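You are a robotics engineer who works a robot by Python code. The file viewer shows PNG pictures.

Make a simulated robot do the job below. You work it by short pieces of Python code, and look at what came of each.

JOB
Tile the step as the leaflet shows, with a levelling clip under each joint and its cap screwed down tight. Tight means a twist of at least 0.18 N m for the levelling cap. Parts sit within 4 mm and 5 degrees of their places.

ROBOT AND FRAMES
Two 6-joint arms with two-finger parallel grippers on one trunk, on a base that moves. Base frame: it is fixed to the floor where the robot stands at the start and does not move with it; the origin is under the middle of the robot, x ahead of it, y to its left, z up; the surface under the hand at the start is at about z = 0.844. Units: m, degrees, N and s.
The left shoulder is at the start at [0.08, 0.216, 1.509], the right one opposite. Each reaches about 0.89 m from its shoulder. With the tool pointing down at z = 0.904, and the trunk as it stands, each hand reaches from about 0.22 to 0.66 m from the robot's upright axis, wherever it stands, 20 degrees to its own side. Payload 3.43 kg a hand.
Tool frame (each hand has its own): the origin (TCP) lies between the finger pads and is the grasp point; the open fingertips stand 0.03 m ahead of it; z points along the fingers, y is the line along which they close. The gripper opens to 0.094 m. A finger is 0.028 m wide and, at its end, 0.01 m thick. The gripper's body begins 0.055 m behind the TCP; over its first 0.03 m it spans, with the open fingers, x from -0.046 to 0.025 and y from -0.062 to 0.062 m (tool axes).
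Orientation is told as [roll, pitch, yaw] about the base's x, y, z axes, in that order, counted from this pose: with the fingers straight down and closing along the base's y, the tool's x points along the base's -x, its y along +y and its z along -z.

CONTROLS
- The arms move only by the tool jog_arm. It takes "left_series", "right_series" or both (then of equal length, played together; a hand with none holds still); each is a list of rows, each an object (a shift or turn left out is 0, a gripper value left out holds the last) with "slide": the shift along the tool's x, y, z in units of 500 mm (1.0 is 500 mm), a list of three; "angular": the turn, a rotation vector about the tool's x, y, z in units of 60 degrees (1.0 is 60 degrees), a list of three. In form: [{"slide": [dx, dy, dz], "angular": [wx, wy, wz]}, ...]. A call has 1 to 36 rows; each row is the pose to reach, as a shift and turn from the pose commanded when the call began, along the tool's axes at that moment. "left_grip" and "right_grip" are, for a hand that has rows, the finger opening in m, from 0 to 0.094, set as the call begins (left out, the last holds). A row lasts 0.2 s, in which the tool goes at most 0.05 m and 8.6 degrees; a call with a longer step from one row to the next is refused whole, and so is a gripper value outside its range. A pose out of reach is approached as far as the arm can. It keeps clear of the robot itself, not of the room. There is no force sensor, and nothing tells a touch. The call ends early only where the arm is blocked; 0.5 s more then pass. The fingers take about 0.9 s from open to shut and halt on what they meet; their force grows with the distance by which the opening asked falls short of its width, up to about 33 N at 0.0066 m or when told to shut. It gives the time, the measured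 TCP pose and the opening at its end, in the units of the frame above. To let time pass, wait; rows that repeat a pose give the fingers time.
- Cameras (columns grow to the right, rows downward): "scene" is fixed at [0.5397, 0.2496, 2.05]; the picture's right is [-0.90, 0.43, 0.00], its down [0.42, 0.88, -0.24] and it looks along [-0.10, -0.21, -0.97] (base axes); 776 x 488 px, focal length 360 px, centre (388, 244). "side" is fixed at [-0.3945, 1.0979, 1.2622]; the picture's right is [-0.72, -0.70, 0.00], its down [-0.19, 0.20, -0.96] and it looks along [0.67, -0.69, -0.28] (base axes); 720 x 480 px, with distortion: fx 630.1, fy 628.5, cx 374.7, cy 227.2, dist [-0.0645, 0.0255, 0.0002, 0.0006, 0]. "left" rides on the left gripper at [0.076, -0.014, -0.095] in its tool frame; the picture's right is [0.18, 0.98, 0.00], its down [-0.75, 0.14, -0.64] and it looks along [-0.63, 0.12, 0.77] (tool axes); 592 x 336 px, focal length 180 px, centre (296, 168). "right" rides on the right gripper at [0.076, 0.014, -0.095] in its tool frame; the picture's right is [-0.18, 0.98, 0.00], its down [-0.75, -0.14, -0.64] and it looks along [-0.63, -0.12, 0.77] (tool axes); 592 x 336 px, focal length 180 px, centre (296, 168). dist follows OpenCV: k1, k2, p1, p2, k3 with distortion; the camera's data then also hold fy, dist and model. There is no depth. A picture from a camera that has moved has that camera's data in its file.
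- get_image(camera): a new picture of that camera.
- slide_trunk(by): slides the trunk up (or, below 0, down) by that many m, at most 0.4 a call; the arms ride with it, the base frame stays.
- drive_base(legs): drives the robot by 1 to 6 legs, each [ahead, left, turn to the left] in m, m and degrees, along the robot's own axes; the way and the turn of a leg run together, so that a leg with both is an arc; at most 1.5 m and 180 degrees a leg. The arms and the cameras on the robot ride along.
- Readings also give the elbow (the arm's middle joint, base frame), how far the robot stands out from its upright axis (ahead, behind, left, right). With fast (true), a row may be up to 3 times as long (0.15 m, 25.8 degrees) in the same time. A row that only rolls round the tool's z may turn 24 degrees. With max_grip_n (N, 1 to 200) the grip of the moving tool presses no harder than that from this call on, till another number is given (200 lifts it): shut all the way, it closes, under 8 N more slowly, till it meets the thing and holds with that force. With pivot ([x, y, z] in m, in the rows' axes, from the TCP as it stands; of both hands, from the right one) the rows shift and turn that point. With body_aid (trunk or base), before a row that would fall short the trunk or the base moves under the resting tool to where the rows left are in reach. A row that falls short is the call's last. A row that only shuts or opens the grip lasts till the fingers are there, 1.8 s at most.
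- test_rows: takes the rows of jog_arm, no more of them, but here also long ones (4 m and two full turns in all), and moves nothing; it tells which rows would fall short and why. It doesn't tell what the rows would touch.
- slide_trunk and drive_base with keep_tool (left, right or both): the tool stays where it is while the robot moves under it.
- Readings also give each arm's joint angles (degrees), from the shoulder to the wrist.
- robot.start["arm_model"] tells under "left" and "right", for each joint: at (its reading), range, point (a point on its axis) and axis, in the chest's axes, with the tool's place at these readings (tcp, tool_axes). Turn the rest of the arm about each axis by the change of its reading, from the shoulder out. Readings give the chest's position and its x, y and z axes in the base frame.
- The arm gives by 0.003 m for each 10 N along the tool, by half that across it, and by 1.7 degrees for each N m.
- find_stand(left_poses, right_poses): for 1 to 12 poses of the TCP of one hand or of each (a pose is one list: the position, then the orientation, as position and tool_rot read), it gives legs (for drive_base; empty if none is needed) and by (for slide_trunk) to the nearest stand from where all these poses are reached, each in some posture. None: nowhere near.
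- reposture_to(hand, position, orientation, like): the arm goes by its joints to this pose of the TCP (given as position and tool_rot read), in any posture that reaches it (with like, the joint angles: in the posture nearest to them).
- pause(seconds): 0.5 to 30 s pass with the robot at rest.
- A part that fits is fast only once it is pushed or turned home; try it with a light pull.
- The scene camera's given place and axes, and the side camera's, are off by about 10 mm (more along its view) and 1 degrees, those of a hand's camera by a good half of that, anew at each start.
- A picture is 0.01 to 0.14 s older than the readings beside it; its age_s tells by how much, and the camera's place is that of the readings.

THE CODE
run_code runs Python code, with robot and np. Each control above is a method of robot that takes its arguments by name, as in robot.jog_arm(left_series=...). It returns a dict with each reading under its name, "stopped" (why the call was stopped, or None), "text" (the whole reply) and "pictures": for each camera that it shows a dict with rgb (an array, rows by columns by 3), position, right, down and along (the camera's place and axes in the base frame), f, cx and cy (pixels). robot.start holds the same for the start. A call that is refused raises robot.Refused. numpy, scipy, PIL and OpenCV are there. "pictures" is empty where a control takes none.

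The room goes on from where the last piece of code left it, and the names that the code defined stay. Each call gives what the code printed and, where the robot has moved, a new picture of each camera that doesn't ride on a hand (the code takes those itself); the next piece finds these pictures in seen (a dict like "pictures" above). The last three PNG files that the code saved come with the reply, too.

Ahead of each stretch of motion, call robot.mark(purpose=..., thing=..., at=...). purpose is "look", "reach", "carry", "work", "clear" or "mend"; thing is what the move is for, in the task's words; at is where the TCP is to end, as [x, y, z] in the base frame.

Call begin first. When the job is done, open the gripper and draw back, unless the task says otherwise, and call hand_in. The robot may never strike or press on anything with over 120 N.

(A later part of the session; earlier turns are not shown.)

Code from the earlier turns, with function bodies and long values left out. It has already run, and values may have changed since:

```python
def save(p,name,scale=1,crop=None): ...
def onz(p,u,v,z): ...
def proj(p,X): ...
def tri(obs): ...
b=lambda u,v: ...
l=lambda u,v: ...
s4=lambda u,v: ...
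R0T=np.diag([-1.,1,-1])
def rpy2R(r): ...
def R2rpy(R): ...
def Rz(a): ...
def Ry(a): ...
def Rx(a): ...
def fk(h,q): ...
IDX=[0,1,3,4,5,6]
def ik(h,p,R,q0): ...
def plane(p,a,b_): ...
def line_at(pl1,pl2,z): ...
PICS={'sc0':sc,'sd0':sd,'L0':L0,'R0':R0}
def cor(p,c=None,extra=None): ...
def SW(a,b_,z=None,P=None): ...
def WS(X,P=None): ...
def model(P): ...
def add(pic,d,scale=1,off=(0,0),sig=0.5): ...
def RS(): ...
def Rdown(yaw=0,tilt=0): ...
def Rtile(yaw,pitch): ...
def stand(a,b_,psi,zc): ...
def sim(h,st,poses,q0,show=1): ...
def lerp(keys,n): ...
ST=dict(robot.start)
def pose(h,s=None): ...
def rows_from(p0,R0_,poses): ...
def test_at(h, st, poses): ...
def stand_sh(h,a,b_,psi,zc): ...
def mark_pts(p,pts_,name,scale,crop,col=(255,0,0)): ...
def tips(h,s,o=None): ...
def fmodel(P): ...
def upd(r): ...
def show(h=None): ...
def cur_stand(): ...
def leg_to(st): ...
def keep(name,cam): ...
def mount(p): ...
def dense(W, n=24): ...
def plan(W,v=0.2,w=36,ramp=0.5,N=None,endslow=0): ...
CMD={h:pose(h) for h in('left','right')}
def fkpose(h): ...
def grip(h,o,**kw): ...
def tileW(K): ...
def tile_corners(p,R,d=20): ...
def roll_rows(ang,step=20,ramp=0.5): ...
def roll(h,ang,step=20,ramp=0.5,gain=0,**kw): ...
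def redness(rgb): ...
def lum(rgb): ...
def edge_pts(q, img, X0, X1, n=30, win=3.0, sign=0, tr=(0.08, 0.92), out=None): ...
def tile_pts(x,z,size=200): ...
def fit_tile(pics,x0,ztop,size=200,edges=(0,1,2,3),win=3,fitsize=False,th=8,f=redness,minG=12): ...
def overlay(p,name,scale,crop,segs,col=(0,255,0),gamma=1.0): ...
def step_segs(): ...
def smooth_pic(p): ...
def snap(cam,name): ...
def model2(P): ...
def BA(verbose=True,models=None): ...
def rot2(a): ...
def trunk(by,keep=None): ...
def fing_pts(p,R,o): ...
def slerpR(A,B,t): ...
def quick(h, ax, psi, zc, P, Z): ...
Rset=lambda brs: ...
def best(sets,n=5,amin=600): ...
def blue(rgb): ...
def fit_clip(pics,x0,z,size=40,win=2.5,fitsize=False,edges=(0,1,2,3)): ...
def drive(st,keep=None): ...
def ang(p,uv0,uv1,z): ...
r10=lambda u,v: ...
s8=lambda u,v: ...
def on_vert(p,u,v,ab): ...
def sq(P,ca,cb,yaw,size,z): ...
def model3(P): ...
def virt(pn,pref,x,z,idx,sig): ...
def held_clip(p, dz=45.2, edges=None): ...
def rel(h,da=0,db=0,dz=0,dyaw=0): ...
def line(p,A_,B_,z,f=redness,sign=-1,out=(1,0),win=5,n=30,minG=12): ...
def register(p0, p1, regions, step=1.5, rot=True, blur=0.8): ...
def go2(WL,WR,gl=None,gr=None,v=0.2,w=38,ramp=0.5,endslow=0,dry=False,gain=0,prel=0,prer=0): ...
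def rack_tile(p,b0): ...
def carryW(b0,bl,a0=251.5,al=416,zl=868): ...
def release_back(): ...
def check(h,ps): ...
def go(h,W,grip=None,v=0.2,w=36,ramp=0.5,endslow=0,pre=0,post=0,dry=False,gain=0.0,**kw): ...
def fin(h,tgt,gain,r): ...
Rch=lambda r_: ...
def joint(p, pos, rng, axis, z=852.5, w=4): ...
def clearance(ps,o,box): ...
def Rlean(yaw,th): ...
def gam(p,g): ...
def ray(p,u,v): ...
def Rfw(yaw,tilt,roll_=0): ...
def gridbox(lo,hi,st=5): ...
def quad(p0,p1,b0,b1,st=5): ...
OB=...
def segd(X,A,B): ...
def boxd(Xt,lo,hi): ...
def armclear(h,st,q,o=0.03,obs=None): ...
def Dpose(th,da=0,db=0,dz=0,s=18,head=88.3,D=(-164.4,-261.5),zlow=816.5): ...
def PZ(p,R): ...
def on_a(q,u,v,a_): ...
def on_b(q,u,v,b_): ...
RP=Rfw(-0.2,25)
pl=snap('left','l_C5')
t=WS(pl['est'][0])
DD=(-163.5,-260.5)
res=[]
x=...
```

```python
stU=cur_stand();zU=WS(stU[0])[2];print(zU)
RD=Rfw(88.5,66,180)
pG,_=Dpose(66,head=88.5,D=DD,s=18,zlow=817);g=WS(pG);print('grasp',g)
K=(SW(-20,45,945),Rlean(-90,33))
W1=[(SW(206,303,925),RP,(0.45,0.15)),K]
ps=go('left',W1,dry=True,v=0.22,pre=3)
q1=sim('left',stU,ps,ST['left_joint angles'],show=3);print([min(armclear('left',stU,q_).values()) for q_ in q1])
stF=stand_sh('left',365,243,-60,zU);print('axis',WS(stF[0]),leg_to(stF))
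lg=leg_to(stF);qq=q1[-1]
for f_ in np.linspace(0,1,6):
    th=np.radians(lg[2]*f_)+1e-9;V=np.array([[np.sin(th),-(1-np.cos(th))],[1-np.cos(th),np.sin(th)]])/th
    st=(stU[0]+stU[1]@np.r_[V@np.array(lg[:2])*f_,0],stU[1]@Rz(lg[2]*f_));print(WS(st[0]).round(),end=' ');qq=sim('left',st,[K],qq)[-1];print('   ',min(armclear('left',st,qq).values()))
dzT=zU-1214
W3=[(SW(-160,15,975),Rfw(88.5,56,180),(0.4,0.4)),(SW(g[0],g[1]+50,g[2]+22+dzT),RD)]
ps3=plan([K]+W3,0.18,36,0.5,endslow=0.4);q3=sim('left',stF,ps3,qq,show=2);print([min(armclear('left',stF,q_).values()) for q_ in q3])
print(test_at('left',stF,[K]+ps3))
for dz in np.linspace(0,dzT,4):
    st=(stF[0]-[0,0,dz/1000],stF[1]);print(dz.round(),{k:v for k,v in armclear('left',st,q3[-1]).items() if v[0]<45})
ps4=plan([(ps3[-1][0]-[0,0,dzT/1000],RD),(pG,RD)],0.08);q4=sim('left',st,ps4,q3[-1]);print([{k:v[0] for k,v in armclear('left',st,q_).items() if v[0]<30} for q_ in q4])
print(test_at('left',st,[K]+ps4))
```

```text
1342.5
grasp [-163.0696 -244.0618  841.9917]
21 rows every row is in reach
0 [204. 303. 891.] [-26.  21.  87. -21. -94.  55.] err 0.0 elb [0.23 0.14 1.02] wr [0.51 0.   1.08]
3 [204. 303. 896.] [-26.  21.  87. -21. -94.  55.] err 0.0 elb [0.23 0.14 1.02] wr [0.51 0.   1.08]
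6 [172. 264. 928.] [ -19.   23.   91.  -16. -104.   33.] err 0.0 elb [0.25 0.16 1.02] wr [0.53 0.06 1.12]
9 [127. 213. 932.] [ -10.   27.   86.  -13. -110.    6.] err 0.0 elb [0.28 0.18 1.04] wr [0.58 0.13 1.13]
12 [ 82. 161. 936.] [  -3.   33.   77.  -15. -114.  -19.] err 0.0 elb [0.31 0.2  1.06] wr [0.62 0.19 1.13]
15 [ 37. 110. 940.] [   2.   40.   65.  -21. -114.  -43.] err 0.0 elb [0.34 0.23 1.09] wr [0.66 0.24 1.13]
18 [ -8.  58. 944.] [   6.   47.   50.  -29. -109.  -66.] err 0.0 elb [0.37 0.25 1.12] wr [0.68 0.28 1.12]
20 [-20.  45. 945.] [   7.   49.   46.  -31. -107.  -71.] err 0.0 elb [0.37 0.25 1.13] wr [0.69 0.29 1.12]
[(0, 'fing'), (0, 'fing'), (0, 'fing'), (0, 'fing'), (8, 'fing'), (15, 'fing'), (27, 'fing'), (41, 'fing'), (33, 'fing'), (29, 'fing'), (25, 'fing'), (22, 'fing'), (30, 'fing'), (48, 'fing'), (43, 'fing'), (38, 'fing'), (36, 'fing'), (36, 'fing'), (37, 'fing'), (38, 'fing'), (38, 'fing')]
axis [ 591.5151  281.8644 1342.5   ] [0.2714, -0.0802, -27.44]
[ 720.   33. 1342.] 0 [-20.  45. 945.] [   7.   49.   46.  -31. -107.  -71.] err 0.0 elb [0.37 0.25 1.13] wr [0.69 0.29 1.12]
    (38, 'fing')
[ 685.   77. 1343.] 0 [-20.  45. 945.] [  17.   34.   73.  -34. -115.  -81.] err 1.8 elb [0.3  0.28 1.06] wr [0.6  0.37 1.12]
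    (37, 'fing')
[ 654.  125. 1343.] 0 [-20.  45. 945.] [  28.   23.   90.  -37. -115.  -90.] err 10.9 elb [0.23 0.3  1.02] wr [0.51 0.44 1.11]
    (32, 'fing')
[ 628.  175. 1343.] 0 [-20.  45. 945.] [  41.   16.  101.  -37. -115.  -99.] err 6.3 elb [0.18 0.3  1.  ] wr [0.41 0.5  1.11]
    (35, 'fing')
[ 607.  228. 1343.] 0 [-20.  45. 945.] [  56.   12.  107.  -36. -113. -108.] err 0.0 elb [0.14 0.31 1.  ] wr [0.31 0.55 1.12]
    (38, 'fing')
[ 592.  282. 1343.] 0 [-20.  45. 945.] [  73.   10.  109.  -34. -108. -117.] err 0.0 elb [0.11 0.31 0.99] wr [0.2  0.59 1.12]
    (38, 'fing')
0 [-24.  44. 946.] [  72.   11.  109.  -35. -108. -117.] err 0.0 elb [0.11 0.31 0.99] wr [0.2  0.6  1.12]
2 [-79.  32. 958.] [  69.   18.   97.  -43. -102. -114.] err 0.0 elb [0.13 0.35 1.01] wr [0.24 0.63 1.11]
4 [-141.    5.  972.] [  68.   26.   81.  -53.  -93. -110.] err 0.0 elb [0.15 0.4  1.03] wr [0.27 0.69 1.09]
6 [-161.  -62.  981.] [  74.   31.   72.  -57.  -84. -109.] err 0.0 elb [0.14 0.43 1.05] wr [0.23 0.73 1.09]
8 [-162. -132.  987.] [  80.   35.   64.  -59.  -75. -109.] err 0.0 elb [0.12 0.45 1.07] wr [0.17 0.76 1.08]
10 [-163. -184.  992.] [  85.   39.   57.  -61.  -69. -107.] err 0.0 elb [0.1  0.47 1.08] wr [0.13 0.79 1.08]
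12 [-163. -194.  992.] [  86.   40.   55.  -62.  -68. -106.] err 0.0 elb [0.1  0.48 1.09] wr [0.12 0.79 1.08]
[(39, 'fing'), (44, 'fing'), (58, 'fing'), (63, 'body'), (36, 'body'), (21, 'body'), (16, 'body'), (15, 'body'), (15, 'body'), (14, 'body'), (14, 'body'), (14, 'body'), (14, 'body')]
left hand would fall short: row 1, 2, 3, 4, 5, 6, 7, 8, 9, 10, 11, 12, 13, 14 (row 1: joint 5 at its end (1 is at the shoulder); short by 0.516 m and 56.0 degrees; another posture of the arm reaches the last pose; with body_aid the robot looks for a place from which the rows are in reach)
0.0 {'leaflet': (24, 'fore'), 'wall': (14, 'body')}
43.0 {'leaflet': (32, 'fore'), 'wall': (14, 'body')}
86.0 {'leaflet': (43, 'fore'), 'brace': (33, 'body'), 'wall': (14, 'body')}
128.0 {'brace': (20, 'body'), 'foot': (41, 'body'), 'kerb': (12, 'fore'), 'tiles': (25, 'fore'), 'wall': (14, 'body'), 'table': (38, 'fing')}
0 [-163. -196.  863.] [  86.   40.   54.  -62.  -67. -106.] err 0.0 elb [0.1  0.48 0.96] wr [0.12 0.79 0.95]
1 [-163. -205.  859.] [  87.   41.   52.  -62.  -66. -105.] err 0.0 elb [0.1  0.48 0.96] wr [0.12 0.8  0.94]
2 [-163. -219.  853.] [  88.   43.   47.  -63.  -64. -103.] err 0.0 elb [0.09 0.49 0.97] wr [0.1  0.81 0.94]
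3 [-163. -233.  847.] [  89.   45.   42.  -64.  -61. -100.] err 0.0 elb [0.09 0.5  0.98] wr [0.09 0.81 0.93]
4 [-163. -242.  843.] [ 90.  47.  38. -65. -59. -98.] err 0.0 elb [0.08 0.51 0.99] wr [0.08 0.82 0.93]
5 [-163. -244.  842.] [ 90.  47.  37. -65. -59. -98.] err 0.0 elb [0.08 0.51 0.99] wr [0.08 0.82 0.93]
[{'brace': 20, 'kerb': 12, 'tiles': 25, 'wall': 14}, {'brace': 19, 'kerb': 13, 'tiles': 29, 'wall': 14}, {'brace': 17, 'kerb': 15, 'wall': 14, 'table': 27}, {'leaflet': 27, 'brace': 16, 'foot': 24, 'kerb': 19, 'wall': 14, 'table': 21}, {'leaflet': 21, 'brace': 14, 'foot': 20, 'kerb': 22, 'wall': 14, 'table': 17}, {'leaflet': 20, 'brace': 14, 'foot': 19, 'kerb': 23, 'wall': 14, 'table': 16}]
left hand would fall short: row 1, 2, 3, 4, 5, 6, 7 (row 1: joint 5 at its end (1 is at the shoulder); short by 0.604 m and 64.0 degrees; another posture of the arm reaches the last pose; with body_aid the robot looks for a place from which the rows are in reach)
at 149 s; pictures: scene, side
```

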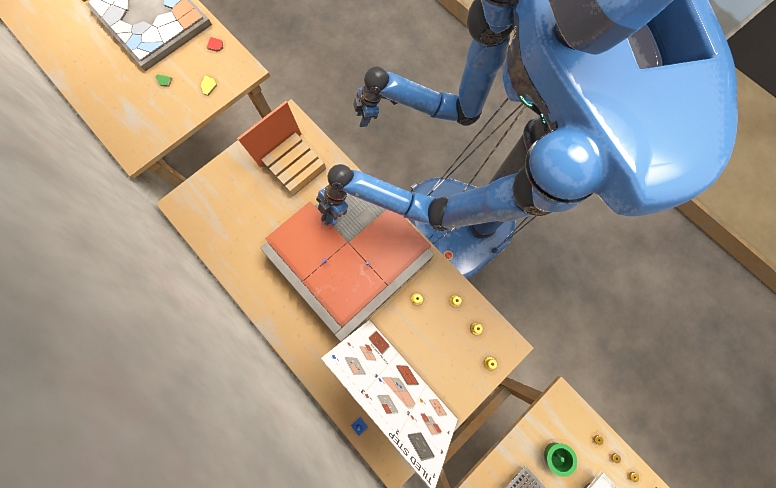

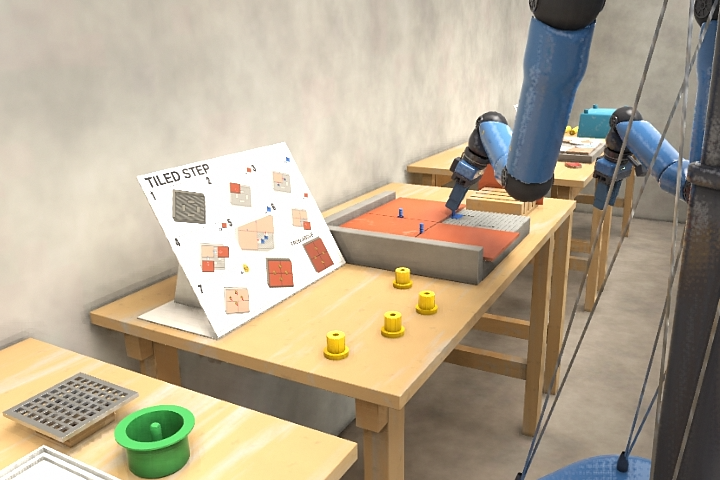

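```python
K=(SW(-92,55,945),RS()@Ry(-22)@Rx(24)@Rz(-90)@R0T)
W1=[(SW(206,303,928),RP,(0.45,0.15)),K]
ps=go('left',W1,dry=True,v=0.22,pre=3)
q1=sim('left',stU,ps,ST['left_joint angles'],show=4);print([min(armclear('left',stU,q_).values()) for q_ in q1])
qq=q1[-1];mid=[]
for f_ in np.linspace(0,1,6):
    th=np.radians(lg[2]*f_)+1e-9;V=np.array([[np.sin(th),-(1-np.cos(th))],[1-np.cos(th),np.sin(th)]])/th
    st=(stU[0]+stU[1]@np.r_[V@np.array(lg[:2])*f_,0],stU[1]@Rz(lg[2]*f_));print(WS(st[0]).round(),end=' ');qq=sim('left',st,[K],qq)[-1];print('   ',min(armclear('left',st,qq).values()))
    mid.append((stU[0]+stU[1]@st[1].T@(K[0]-st[0]),stU[1]@st[1].T@K[1]))
W3=[(SW(-158,0,978),Rfw(88.5,52,180),(0.4,0.4)),(SW(g[0],g[1]+45,g[2]+32+dzT),RD)]
ps3=plan([K]+W3,0.18,36,0.5,endslow=0.4);q3=sim('left',stF,ps3,qq,show=3);print([min(armclear('left',stF,q_).values()) for q_ in q3])
for dz in np.linspace(0,dzT,4):
    st=(stF[0]-[0,0,dz/1000],stF[1]);print(dz.round(),{k:v for k,v in armclear('left',st,q3[-1]).items() if v[0]<45})
tr=lambda st,P:[(stU[0]+stU[1]@st[1].T@(p-st[0]),stU[1]@st[1].T@R) for p,R in P]
allp=ps[4::3]+mid+tr(stF,ps3[::2]+ps3[-1:])+tr(st,[(pG,RD)])
print(robot.test_rows(left_series=rows_from(*CMD['left'],allp))['text'])
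```

```text
19 rows every row is in reach
0 [204. 303. 891.] [-26.  21.  87. -21. -94.  55.] err 0.0 elb [0.23 0.14 1.02] wr [0.51 0.   1.08]
4 [200. 299. 921.] [-26.  22.  91. -21. -98.  51.] err 0.0 elb [0.23 0.14 1.02] wr [0.51 0.01 1.11]
8 [109. 222. 934.] [ -12.   27.   86.  -19. -103.   11.] err 0.0 elb [0.27 0.17 1.04] wr [0.57 0.11 1.12]
12 [ 17. 146. 939.] [  -1.   34.   73.  -23. -100.  -26.] err 0.0 elb [0.32 0.21 1.06] wr [0.63 0.2  1.13]
16 [-74.  70. 944.] [  7.  44.  54. -29. -90. -57.] err 0.0 elb [0.36 0.25 1.11] wr [0.67 0.29 1.12]
18 [-92.  55. 945.] [  9.  47.  49. -31. -86. -62.] err 0.0 elb [0.37 0.26 1.12] wr [0.68 0.31 1.12]
[(0, 'fing'), (0, 'fing'), (0, 'fing'), (0, 'fing'), (11, 'fing'), (22, 'fing'), (42, 'fing'), (35, 'fing'), (27, 'fing'), (20, 'fing'), (29, 'fing'), (42, 'fing'), (32, 'fing'), (27, 'fing'), (28, 'fing'), (32, 'fing'), (46, 'fing'), (43, 'cam'), (39, 'cam')]
[ 720.   33. 1342.] 0 [-92.  55. 945.] [  9.  47.  49. -31. -86. -62.] err 0.0 elb [0.37 0.26 1.12] wr [0.68 0.31 1.12]
    (39, 'cam')
[ 685.   77. 1343.] 0 [-92.  55. 945.] [ 18.  33.  74. -30. -94. -71.] err 0.0 elb [0.3  0.29 1.06] wr [0.59 0.39 1.12]
    (39, 'cam')
[ 654.  125. 1343.] 0 [-92.  55. 945.] [ 30.  23.  90. -29. -97. -79.] err 0.0 elb [0.23 0.3  1.02] wr [0.5  0.46 1.12]
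    (39, 'cam')
[ 628.  175. 1343.] 0 [-92.  55. 945.] [ 43.  16. 101. -26. -97. -87.] err 0.0 elb [0.18 0.31 1.01] wr [0.4  0.51 1.12]
    (39, 'cam')
[ 607.  228. 1343.] 0 [-92.  55. 945.] [ 59.  12. 107. -23. -95. -96.] err 0.0 elb [0.14 0.31 1.  ] wr [0.29 0.56 1.12]
    (39, 'cam')
[ 592.  282. 1343.] 0 [-92.  55. 945.] [  75.   11.  108.  -18.  -92. -105.] err 0.0 elb [0.11 0.32 0.99] wr [0.18 0.6  1.12]
    (39, 'cam')
0 [-94.  54. 946.] [  75.   12.  108.  -18.  -92. -106.] err 0.0 elb [0.11 0.32 0.99] wr [0.18 0.61 1.12]
3 [-127.   26.  962.] [  71.   21.   95.  -36.  -94. -109.] err 0.0 elb [0.13 0.37 1.02] wr [0.23 0.66 1.12]
6 [-157.  -41.  982.] [  73.   30.   76.  -52.  -88. -111.] err 0.0 elb [0.14 0.42 1.05] wr [0.24 0.72 1.1 ]
9 [-162. -141.  995.] [  81.   36.   65.  -57.  -76. -111.] err 0.0 elb [0.12 0.45 1.07] wr [0.16 0.77 1.09]
12 [-163. -198. 1002.] [  86.   40.   56.  -61.  -68. -108.] err 0.0 elb [0.1  0.48 1.09] wr [0.12 0.8  1.09]
13 [-163. -199. 1002.] [  86.   40.   56.  -61.  -68. -108.] err 0.0 elb [0.1  0.48 1.09] wr [0.12 0.8  1.09]
[(39, 'cam'), (36, 'cam'), (39, 'cam'), (45, 'cam'), (41, 'body'), (28, 'body'), (20, 'body'), (17, 'body'), (16, 'body'), (16, 'body'), (15, 'body'), (14, 'body'), (14, 'body'), (14, 'body')]
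0.0 {'leaflet': (21, 'fore'), 'wall': (14, 'body')}
43.0 {'leaflet': (26, 'fore'), 'wall': (14, 'body')}
86.0 {'leaflet': (37, 'fore'), 'brace': (35, 'body'), 'wall': (14, 'body')}
128.0 {'brace': (23, 'body'), 'kerb': (17, 'fore'), 'tiles': (28, 'fore'), 'wall': (14, 'body')}
every row is in reach
at 149 s; pictures: scene, side
```

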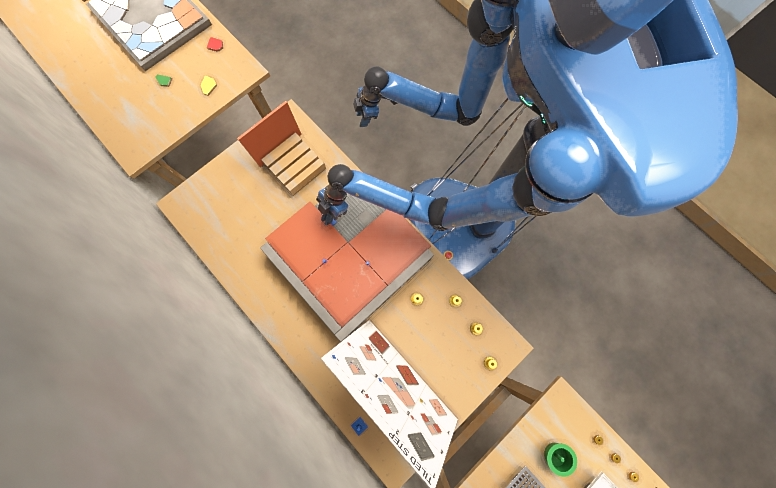

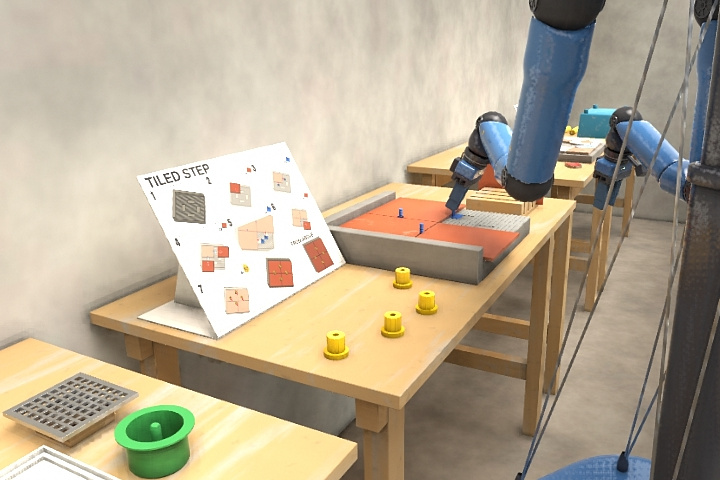

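```python
robot.mark(purpose='clear',thing='levelling clip',at=K[0].tolist())
r=go('left',W1,grip=0.03,v=0.22,pre=3)
pl=snap('left','l_K');save(pl,'a.png',2)
ps_=snap('scene','s_K');save(ps_,'b.png',6,crop=(260,160,440,340))
```

```text
left at [-89.5  55.  945. ] off(a,b,z) [2.5 0.  0. ] rot off [0.04 0.06 0.06] open 0.0296 q [8.7, 46.2, 0.0, 50.4, -30.8, -87.1, -62.5] t 153.6
at 154 s; pictures: scene, side, a.png, b.png
```

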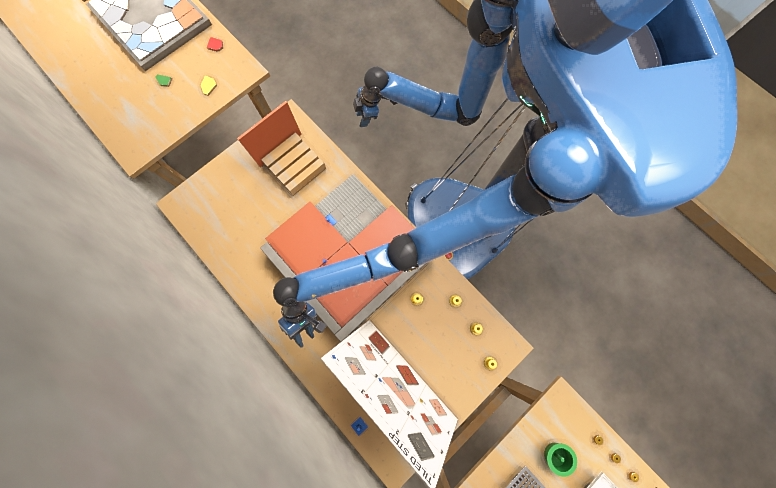

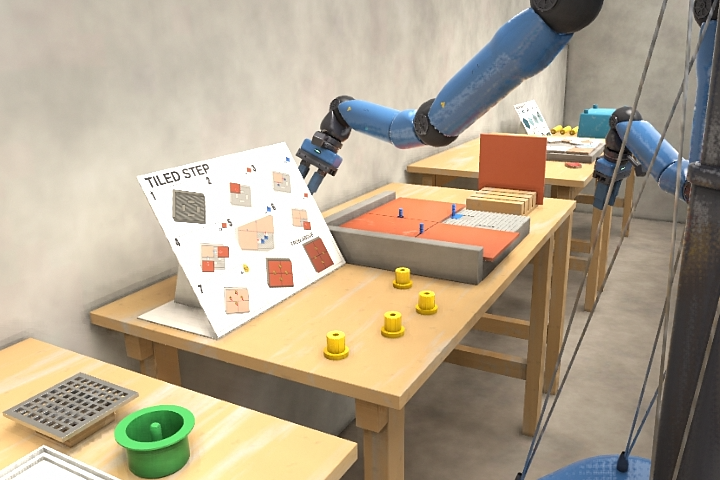

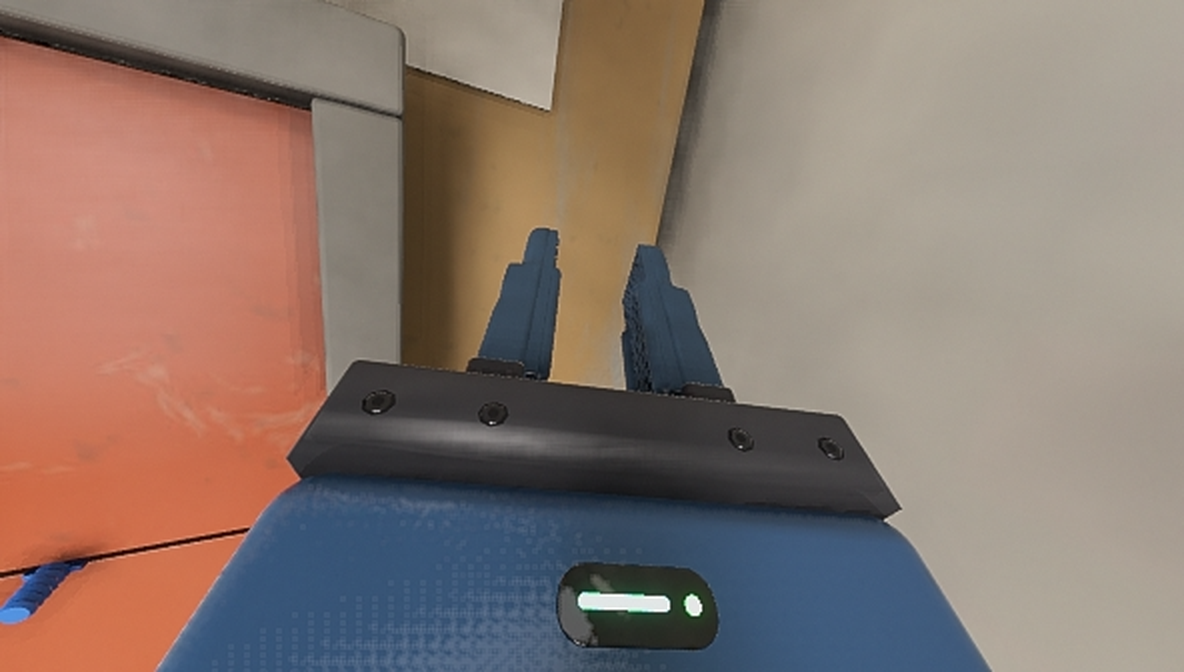

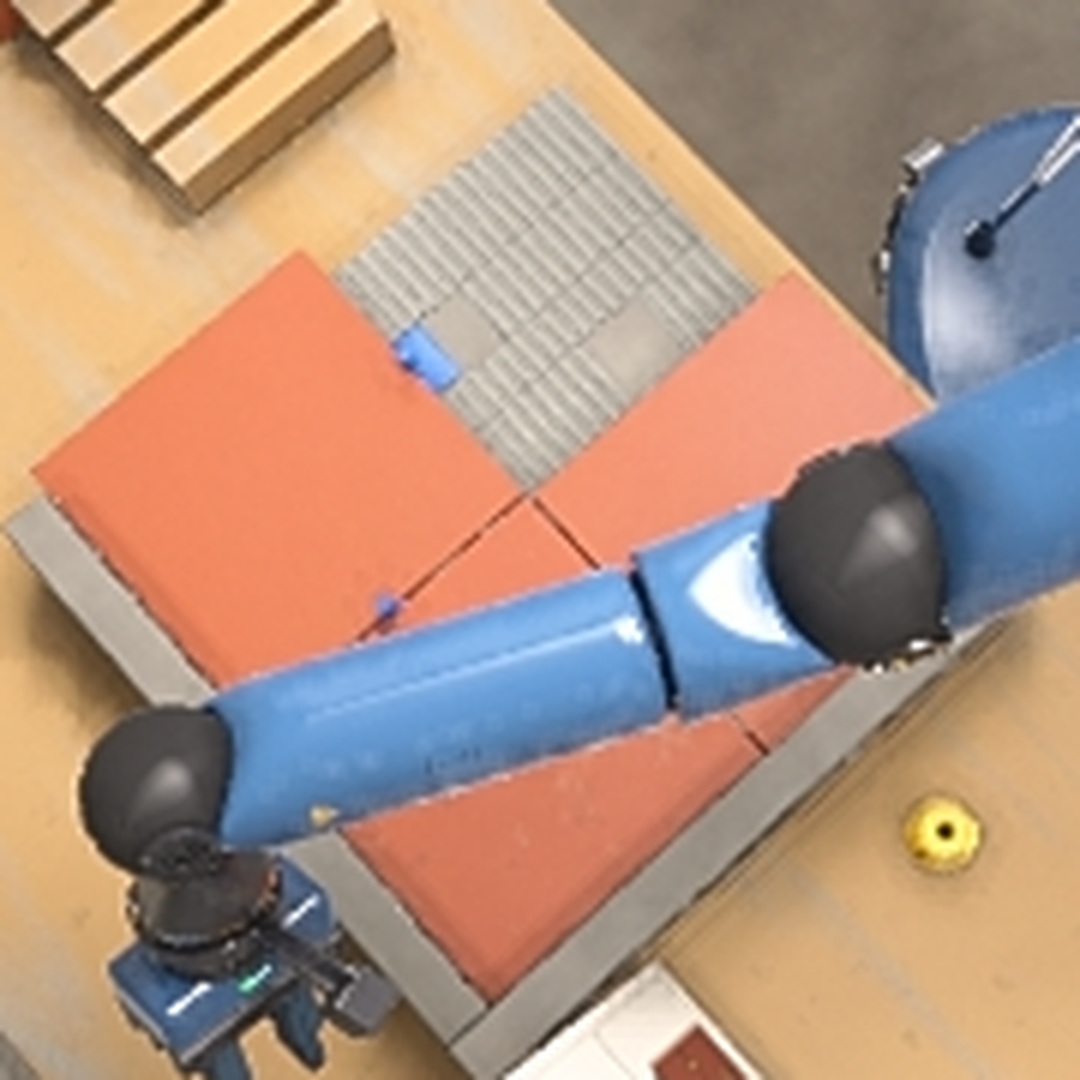

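```python
robot.mark(purpose='reach',thing='levelling clip',at=pG.tolist())
r=drive(stF,keep='left');print(r['stopped'],r['text'][:600])
c_,Rc_=cur_stand();print('shoulder',WS(c_+Rc_@np.array([0.0796,0.2156,0])))
```

```text
leg [0.2705, -0.0796, -27.44]
left [-83.   51.1 946.3] rpy(step) [ 24.1  21.9 -80.6] open 0.0296 q [75.1, 10.5, 0.0, 109.2, -17.4, -92.3, -105.5]
right [660.6 777.2 890.4] rpy(step) [ -5.7 -14.1 -52.8] open 0.0339 q [15.8, -9.0, 0.0, 125.5, 0.2, -101.4, -22.1]
chest [ 597.6  275.9 1341.8] psi -60.0 t 160.0
None time_s: 160.0
left_position: [0.7558, 0.1596, 0.9463]
left_tool_rot: [24.1, 21.9, -63.9]
left_opening: 0.0296
left_joint angles: [75.1, 10.5, 0.0, 109.2, -17.4, -92.3, -105.5]
left_elbow: [0.4646, -0.0928, 0.9952]
right_position: [0.2522, -0.7496, 0.8904]
right_tool_rot: [-5.7, -14.1, -36.1]
right_opening: 0.0339
right_joint angles: [15.8, -9.0, 0.0, 125.5, 0.2, -101.4, -22.1]
right_elbow: [0.0689, -0.4469, 0.9786]
trunk travel left (down, up): [-0.674, 0.166]
robot x, y, heading: [0.1697, -0.2513, -43.6]
stands out: [0.433, 0.372, 0.741, 0.361]
chest position: [0.1685, -0.2513, 1.3418]
chest 
shoulder [ 371.0601  236.984  1341.8272]
at 160 s; pictures: scene, side
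```

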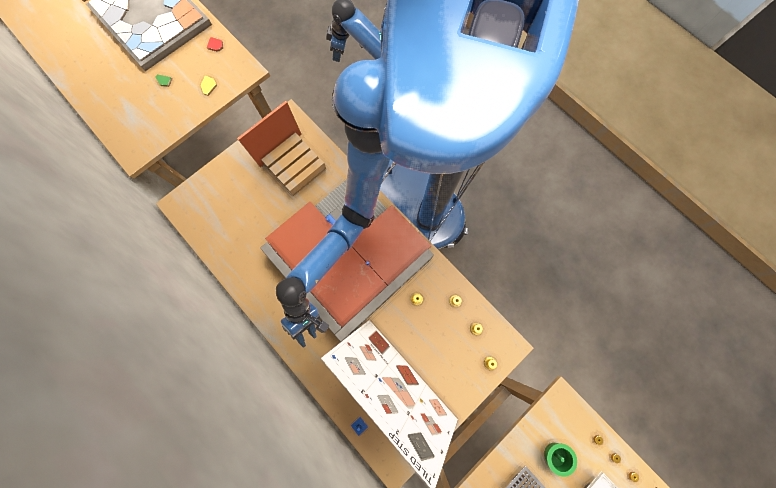

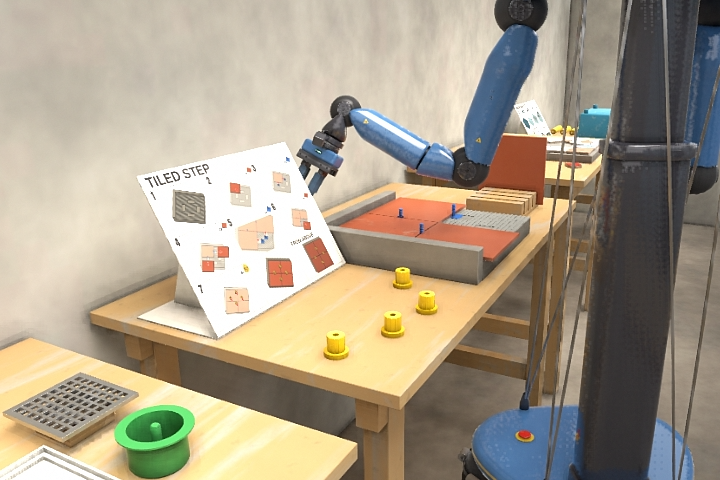

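```python
pl=snap('left','l_K2')
print(WS(pl['est'][0]))
d,w=register(PICS['l_K'],pl,[(-40,20,-35,60,874),],step=1.0,rot=False)
print('read',WS(pl['est'][0])-WS(PICS['l_K']['est'][0]))
overlay(pl,'a.png',3,(0,0,400,220),step_segs())
stF=cur_stand();zF=WS(stF[0])[2]
for zc in (1200,1206,1212,1218,1224):
    st=(stF[0]-[0,0,(zF-zc)/1000],stF[1]);qq,e=ik('left',st[1].T@(pG-st[0]),st[1].T@RD,[90,47,0,37,-65,-59,-98])
    print(zc,qq[IDX].round(),round(e,1),{k:v for k,v in armclear('left',st,qq).items() if v[0]<40})
```

```text
[-83.3216  50.5938 945.9946]
 motion a,b,z [ 5.31 -4.05  0.09] rot [-0.252 -0.203 -0.161] n 5238 rms 8.0
read [ 6.3856 -4.203   0.8086]
1200 [  89.   47.   40.  -64.  -61. -100.] 0.0 {'leaflet': (19, 'fore'), 'brace': (14, 'body'), 'foot': (19, 'body'), 'kerb': (14, 'fore'), 'tiles': (35, 'fore'), 'wall': (14, 'body'), 'table': (16, 'fing')}
1206 [ 89.  47.  38. -65. -60. -99.] 0.0 {'leaflet': (18, 'fore'), 'brace': (14, 'body'), 'foot': (19, 'body'), 'kerb': (19, 'fore'), 'wall': (14, 'body'), 'table': (16, 'fing')}
1212 [ 89.  48.  36. -66. -60. -97.] 0.0 {'leaflet': (17, 'fore'), 'brace': (14, 'body'), 'foot': (19, 'body'), 'kerb': (24, 'fore'), 'wall': (14, 'body'), 'table': (16, 'fing')}
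1218 [ 89.  48.  34. -67. -59. -95.] 0.0 {'leaflet': (16, 'fore'), 'brace': (14, 'body'), 'foot': (19, 'body'), 'kerb': (30, 'fore'), 'wall': (14, 'body'), 'table': (16, 'fing')}
1224 [ 89.  49.  31. -68. -58. -93.] 0.0 {'leaflet': (15, 'fore'), 'brace': (14, 'body'), 'foot': (19, 'body'), 'kerb': (35, 'fore'), 'wall': (14, 'body'), 'table': (16, 'fing')}
at 160 s; pictures: a.png
```

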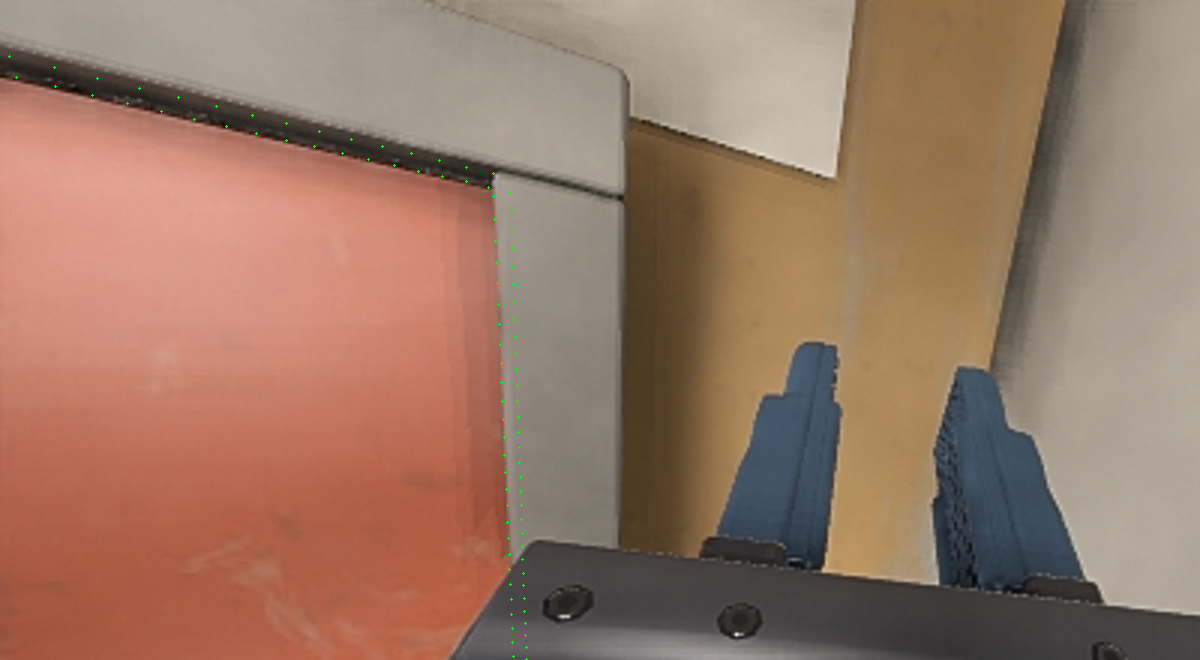

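```python
dzT=zF-1212
W3=[(SW(-154,0,978),Rfw(88.5,52,180),(0.4,0.4)),(SW(-160,g[1]+45,g[2]+32+dzT),RD)]
ps3=go('left',W3,v=0.18,endslow=0.4,dry=True);q3=sim('left',stF,ps3,ST['left_joint angles'],show=0);cl=[min(armclear('left',stF,q_).values()) for q_ in q3];print(cl)
for dz in np.linspace(0,dzT,4):
    st=(stF[0]-[0,0,dz/1000],stF[1]);print(dz.round(),{k:v for k,v in armclear('left',st,q3[-1]).items() if v[0]<45})
assert min(c[0] for c in cl)>=14
r=go('left',W3,v=0.18,endslow=0.4)
pl=snap('left','l_D0');save(pl,'a.png',2);print(WS(pl['est'][0]))
xD=fit_clip([pl],(*DD,-1.5),801.7,win=3)
```

```text
14 rows every row is in reach
[(41, 'cam'), (37, 'cam'), (38, 'cam'), (44, 'cam'), (47, 'body'), (33, 'body'), (24, 'body'), (21, 'body'), (20, 'body'), (19, 'body'), (18, 'body'), (18, 'body'), (17, 'body'), (17, 'body')]
0.0 {'leaflet': (19, 'fore'), 'wall': (17, 'body')}
43.0 {'leaflet': (24, 'fore'), 'wall': (17, 'body')}
87.0 {'leaflet': (35, 'fore'), 'brace': (33, 'body'), 'wall': (17, 'body')}
130.0 {'brace': (20, 'body'), 'kerb': (16, 'fore'), 'tiles': (26, 'fore'), 'posts': (44, 'elbow'), 'wall': (17, 'body')}
left at [-160.3 -199.  1003. ] off(a,b,z) [-0.3  0.1 -0.8] rot off [-0.2   0.17 -0.03] open 0.0296 q [85.3, 40.3, 0.0, 55.7, -61.0, -68.7, -107.7] t 163.0
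[-160.3601 -199.8298 1003.4994]
tile a,b,yaw,size [-164.11 -264.69   -2.41   40.  ] edge res [(0, 30, -0.0), (1, 23, -0.08), (3, 24, -0.07)]
at 163 s; pictures: scene, side, a.png
```

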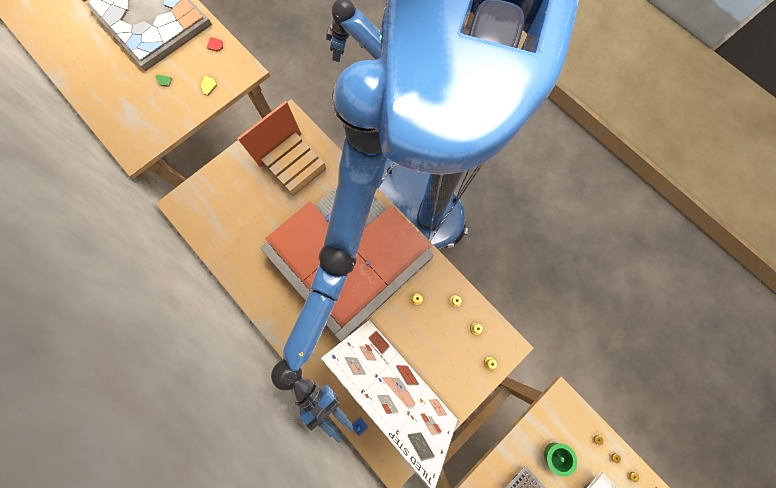

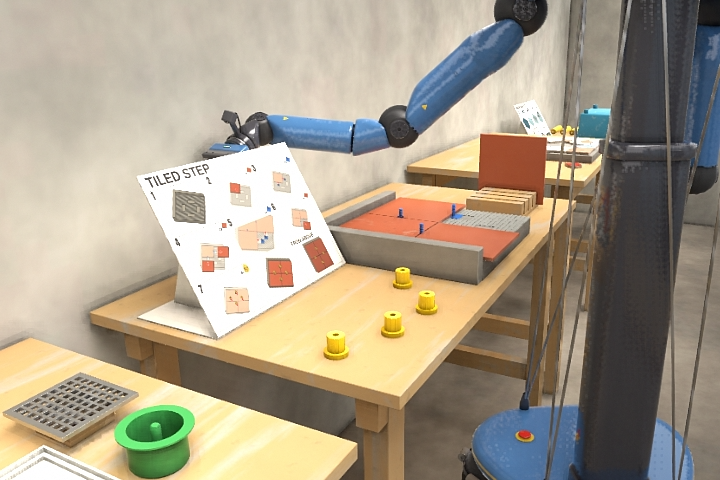

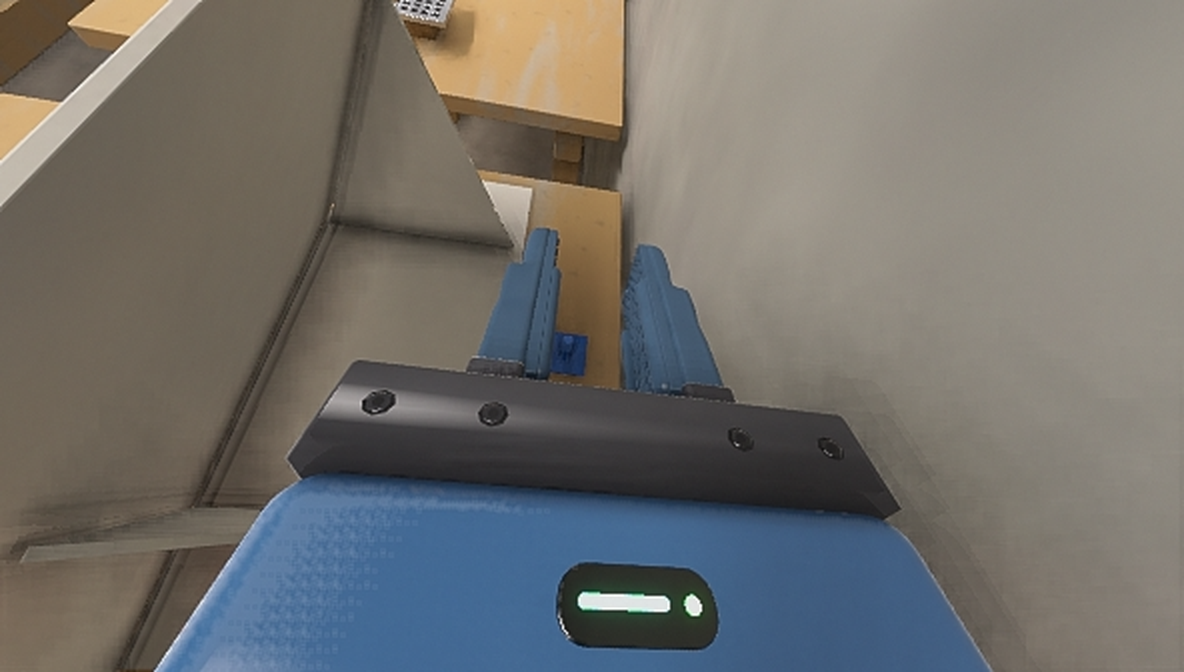

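```python
r=trunk(-dzT/1000);print(r['stopped']);show()
pl=snap('left','l_D1');save(pl,'a.png',2);print(WS(pl['est'][0]))
xD=fit_clip([pl],(-164,-262,-2),801.7,win=4)
save(pl,'b.png',8,crop=(240,90,360,190))
```

```text
trunk 1.3418 -> 1.2163 [-0.545, 0.295]
None
left [-160.4 -199.   871.5] rpy(step) [  0.1  66.1 -91.3] open 0.0296 q [85.4, 40.2, 0.0, 55.2, -61.5, -68.1, -106.7]
right [659.7 776.8 760.7] rpy(step) [ -5.7 -14.1 -52.8] open 0.0339 q [15.8, -9.2, 0.0, 125.3, 0.2, -101.0, -22.1]
chest [ 596.2  276.6 1216.3] psi -60.0 t 165.1
[-160.6976 -199.7589  873.0001]
tile a,b,yaw,size [-164.41 -263.87   -1.32   40.  ] edge res [(0, 30, 0.01), (1, 26, 0.03), (3, 19, 0.06)]
at 165 s; pictures: scene, side, a.png, b.png
```

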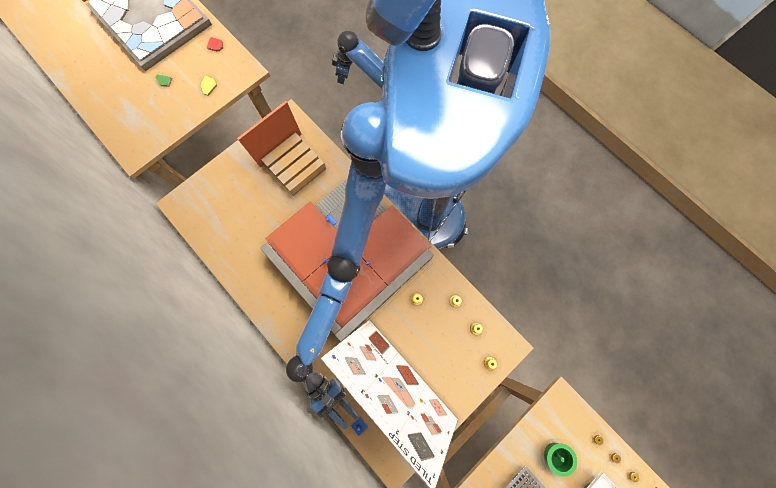

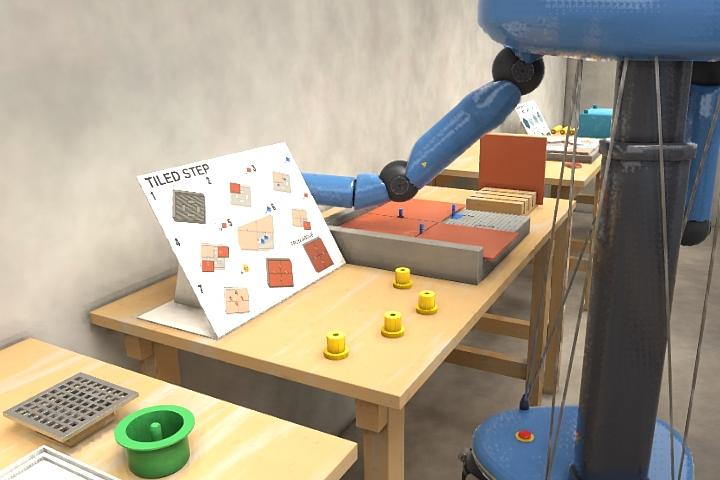

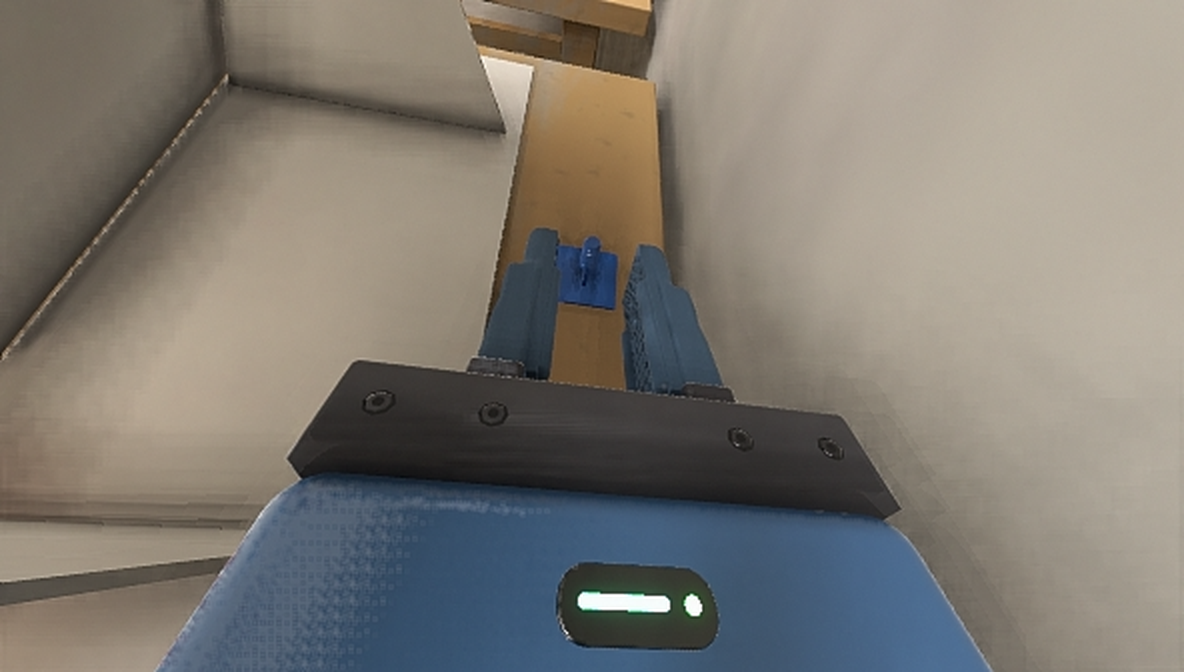

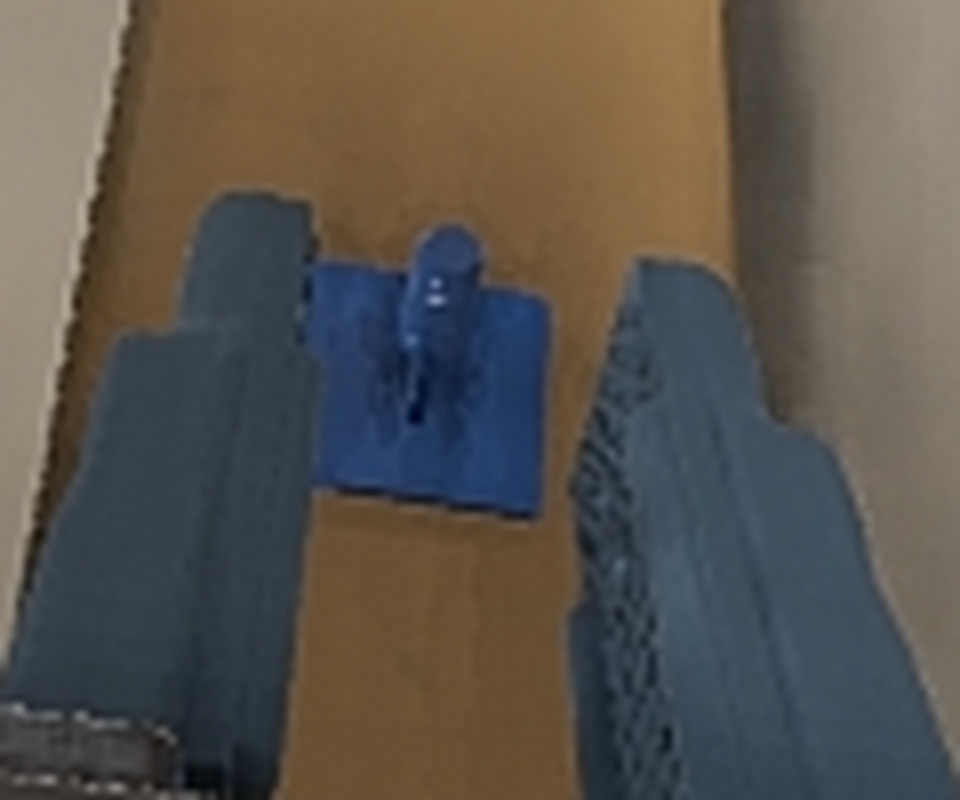

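```python
DD=(-164.4,-263.6)
pG,RD=Dpose(66,head=88.7,D=DD,s=17,zlow=817);g=WS(pG);print(g)
st=cur_stand()
ps4=go('left',[(pG,RD)],v=0.08,endslow=0.3,dry=True);q4=sim('left',st,ps4,ST['left_joint angles'],show=9);cl=[min(armclear('left',st,q_).values()) for q_ in q4];print(cl,armclear('left',st,q4[-1]))
assert min(c[0] for c in cl)>=12
r=go('left',[(pG,RD)],v=0.08,endslow=0.3)
pl=snap('left','l_D2');save(pl,'a.png',2);print(WS(pl['est'][0]))
xD=fit_clip([pl],(*DD,-1.3),801.7,win=3)
save(pl,'b.png',8,crop=(240,90,360,190))
```

```text
[-164.0477 -248.0737  841.9917]
7 rows every row is in reach
0 [-160. -201.  873.] [  86.   40.   55.  -61.  -68. -107.] err 0.0 elb [0.1  0.48 0.96] wr [0.12 0.8  0.96]
6 [-164. -248.  842.] [ 89.  49.  32. -67. -59. -95.] err 0.0 elb [0.08 0.51 1.01] wr [0.09 0.82 0.93]
[(17, 'body'), (16, 'body'), (15, 'body'), (14, 'body'), (13, 'body'), (13, 'body'), (13, 'body')] {'leaflet': (14, 'fore'), 'brace': (15, 'body'), 'foot': (19, 'body'), 'kerb': (31, 'fore'), 'tiles': (53, 'fore'), 'posts': (96, 'elbow'), 'wall': (13, 'body'), 'table': (16, 'fing'), 'rack': (343, 'upper')}
left at [-164.8 -249.2  839.4] off(a,b,z) [-0.7 -1.1 -2.6] rot off [ 0.1  -0.04 -0.09] open 0.0296 q [89.5, 49.4, 0.0, 32.5, -66.9, -58.5, -95.2] t 166.8
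[-165.0759 -249.8087  840.8721]
tile a,b,yaw,size [-164.41 -263.92   -1.8    40.  ] edge res [(1, 8, -0.0), (3, 11, 0.02)]
at 167 s; pictures: scene, side, a.png, b.png
```

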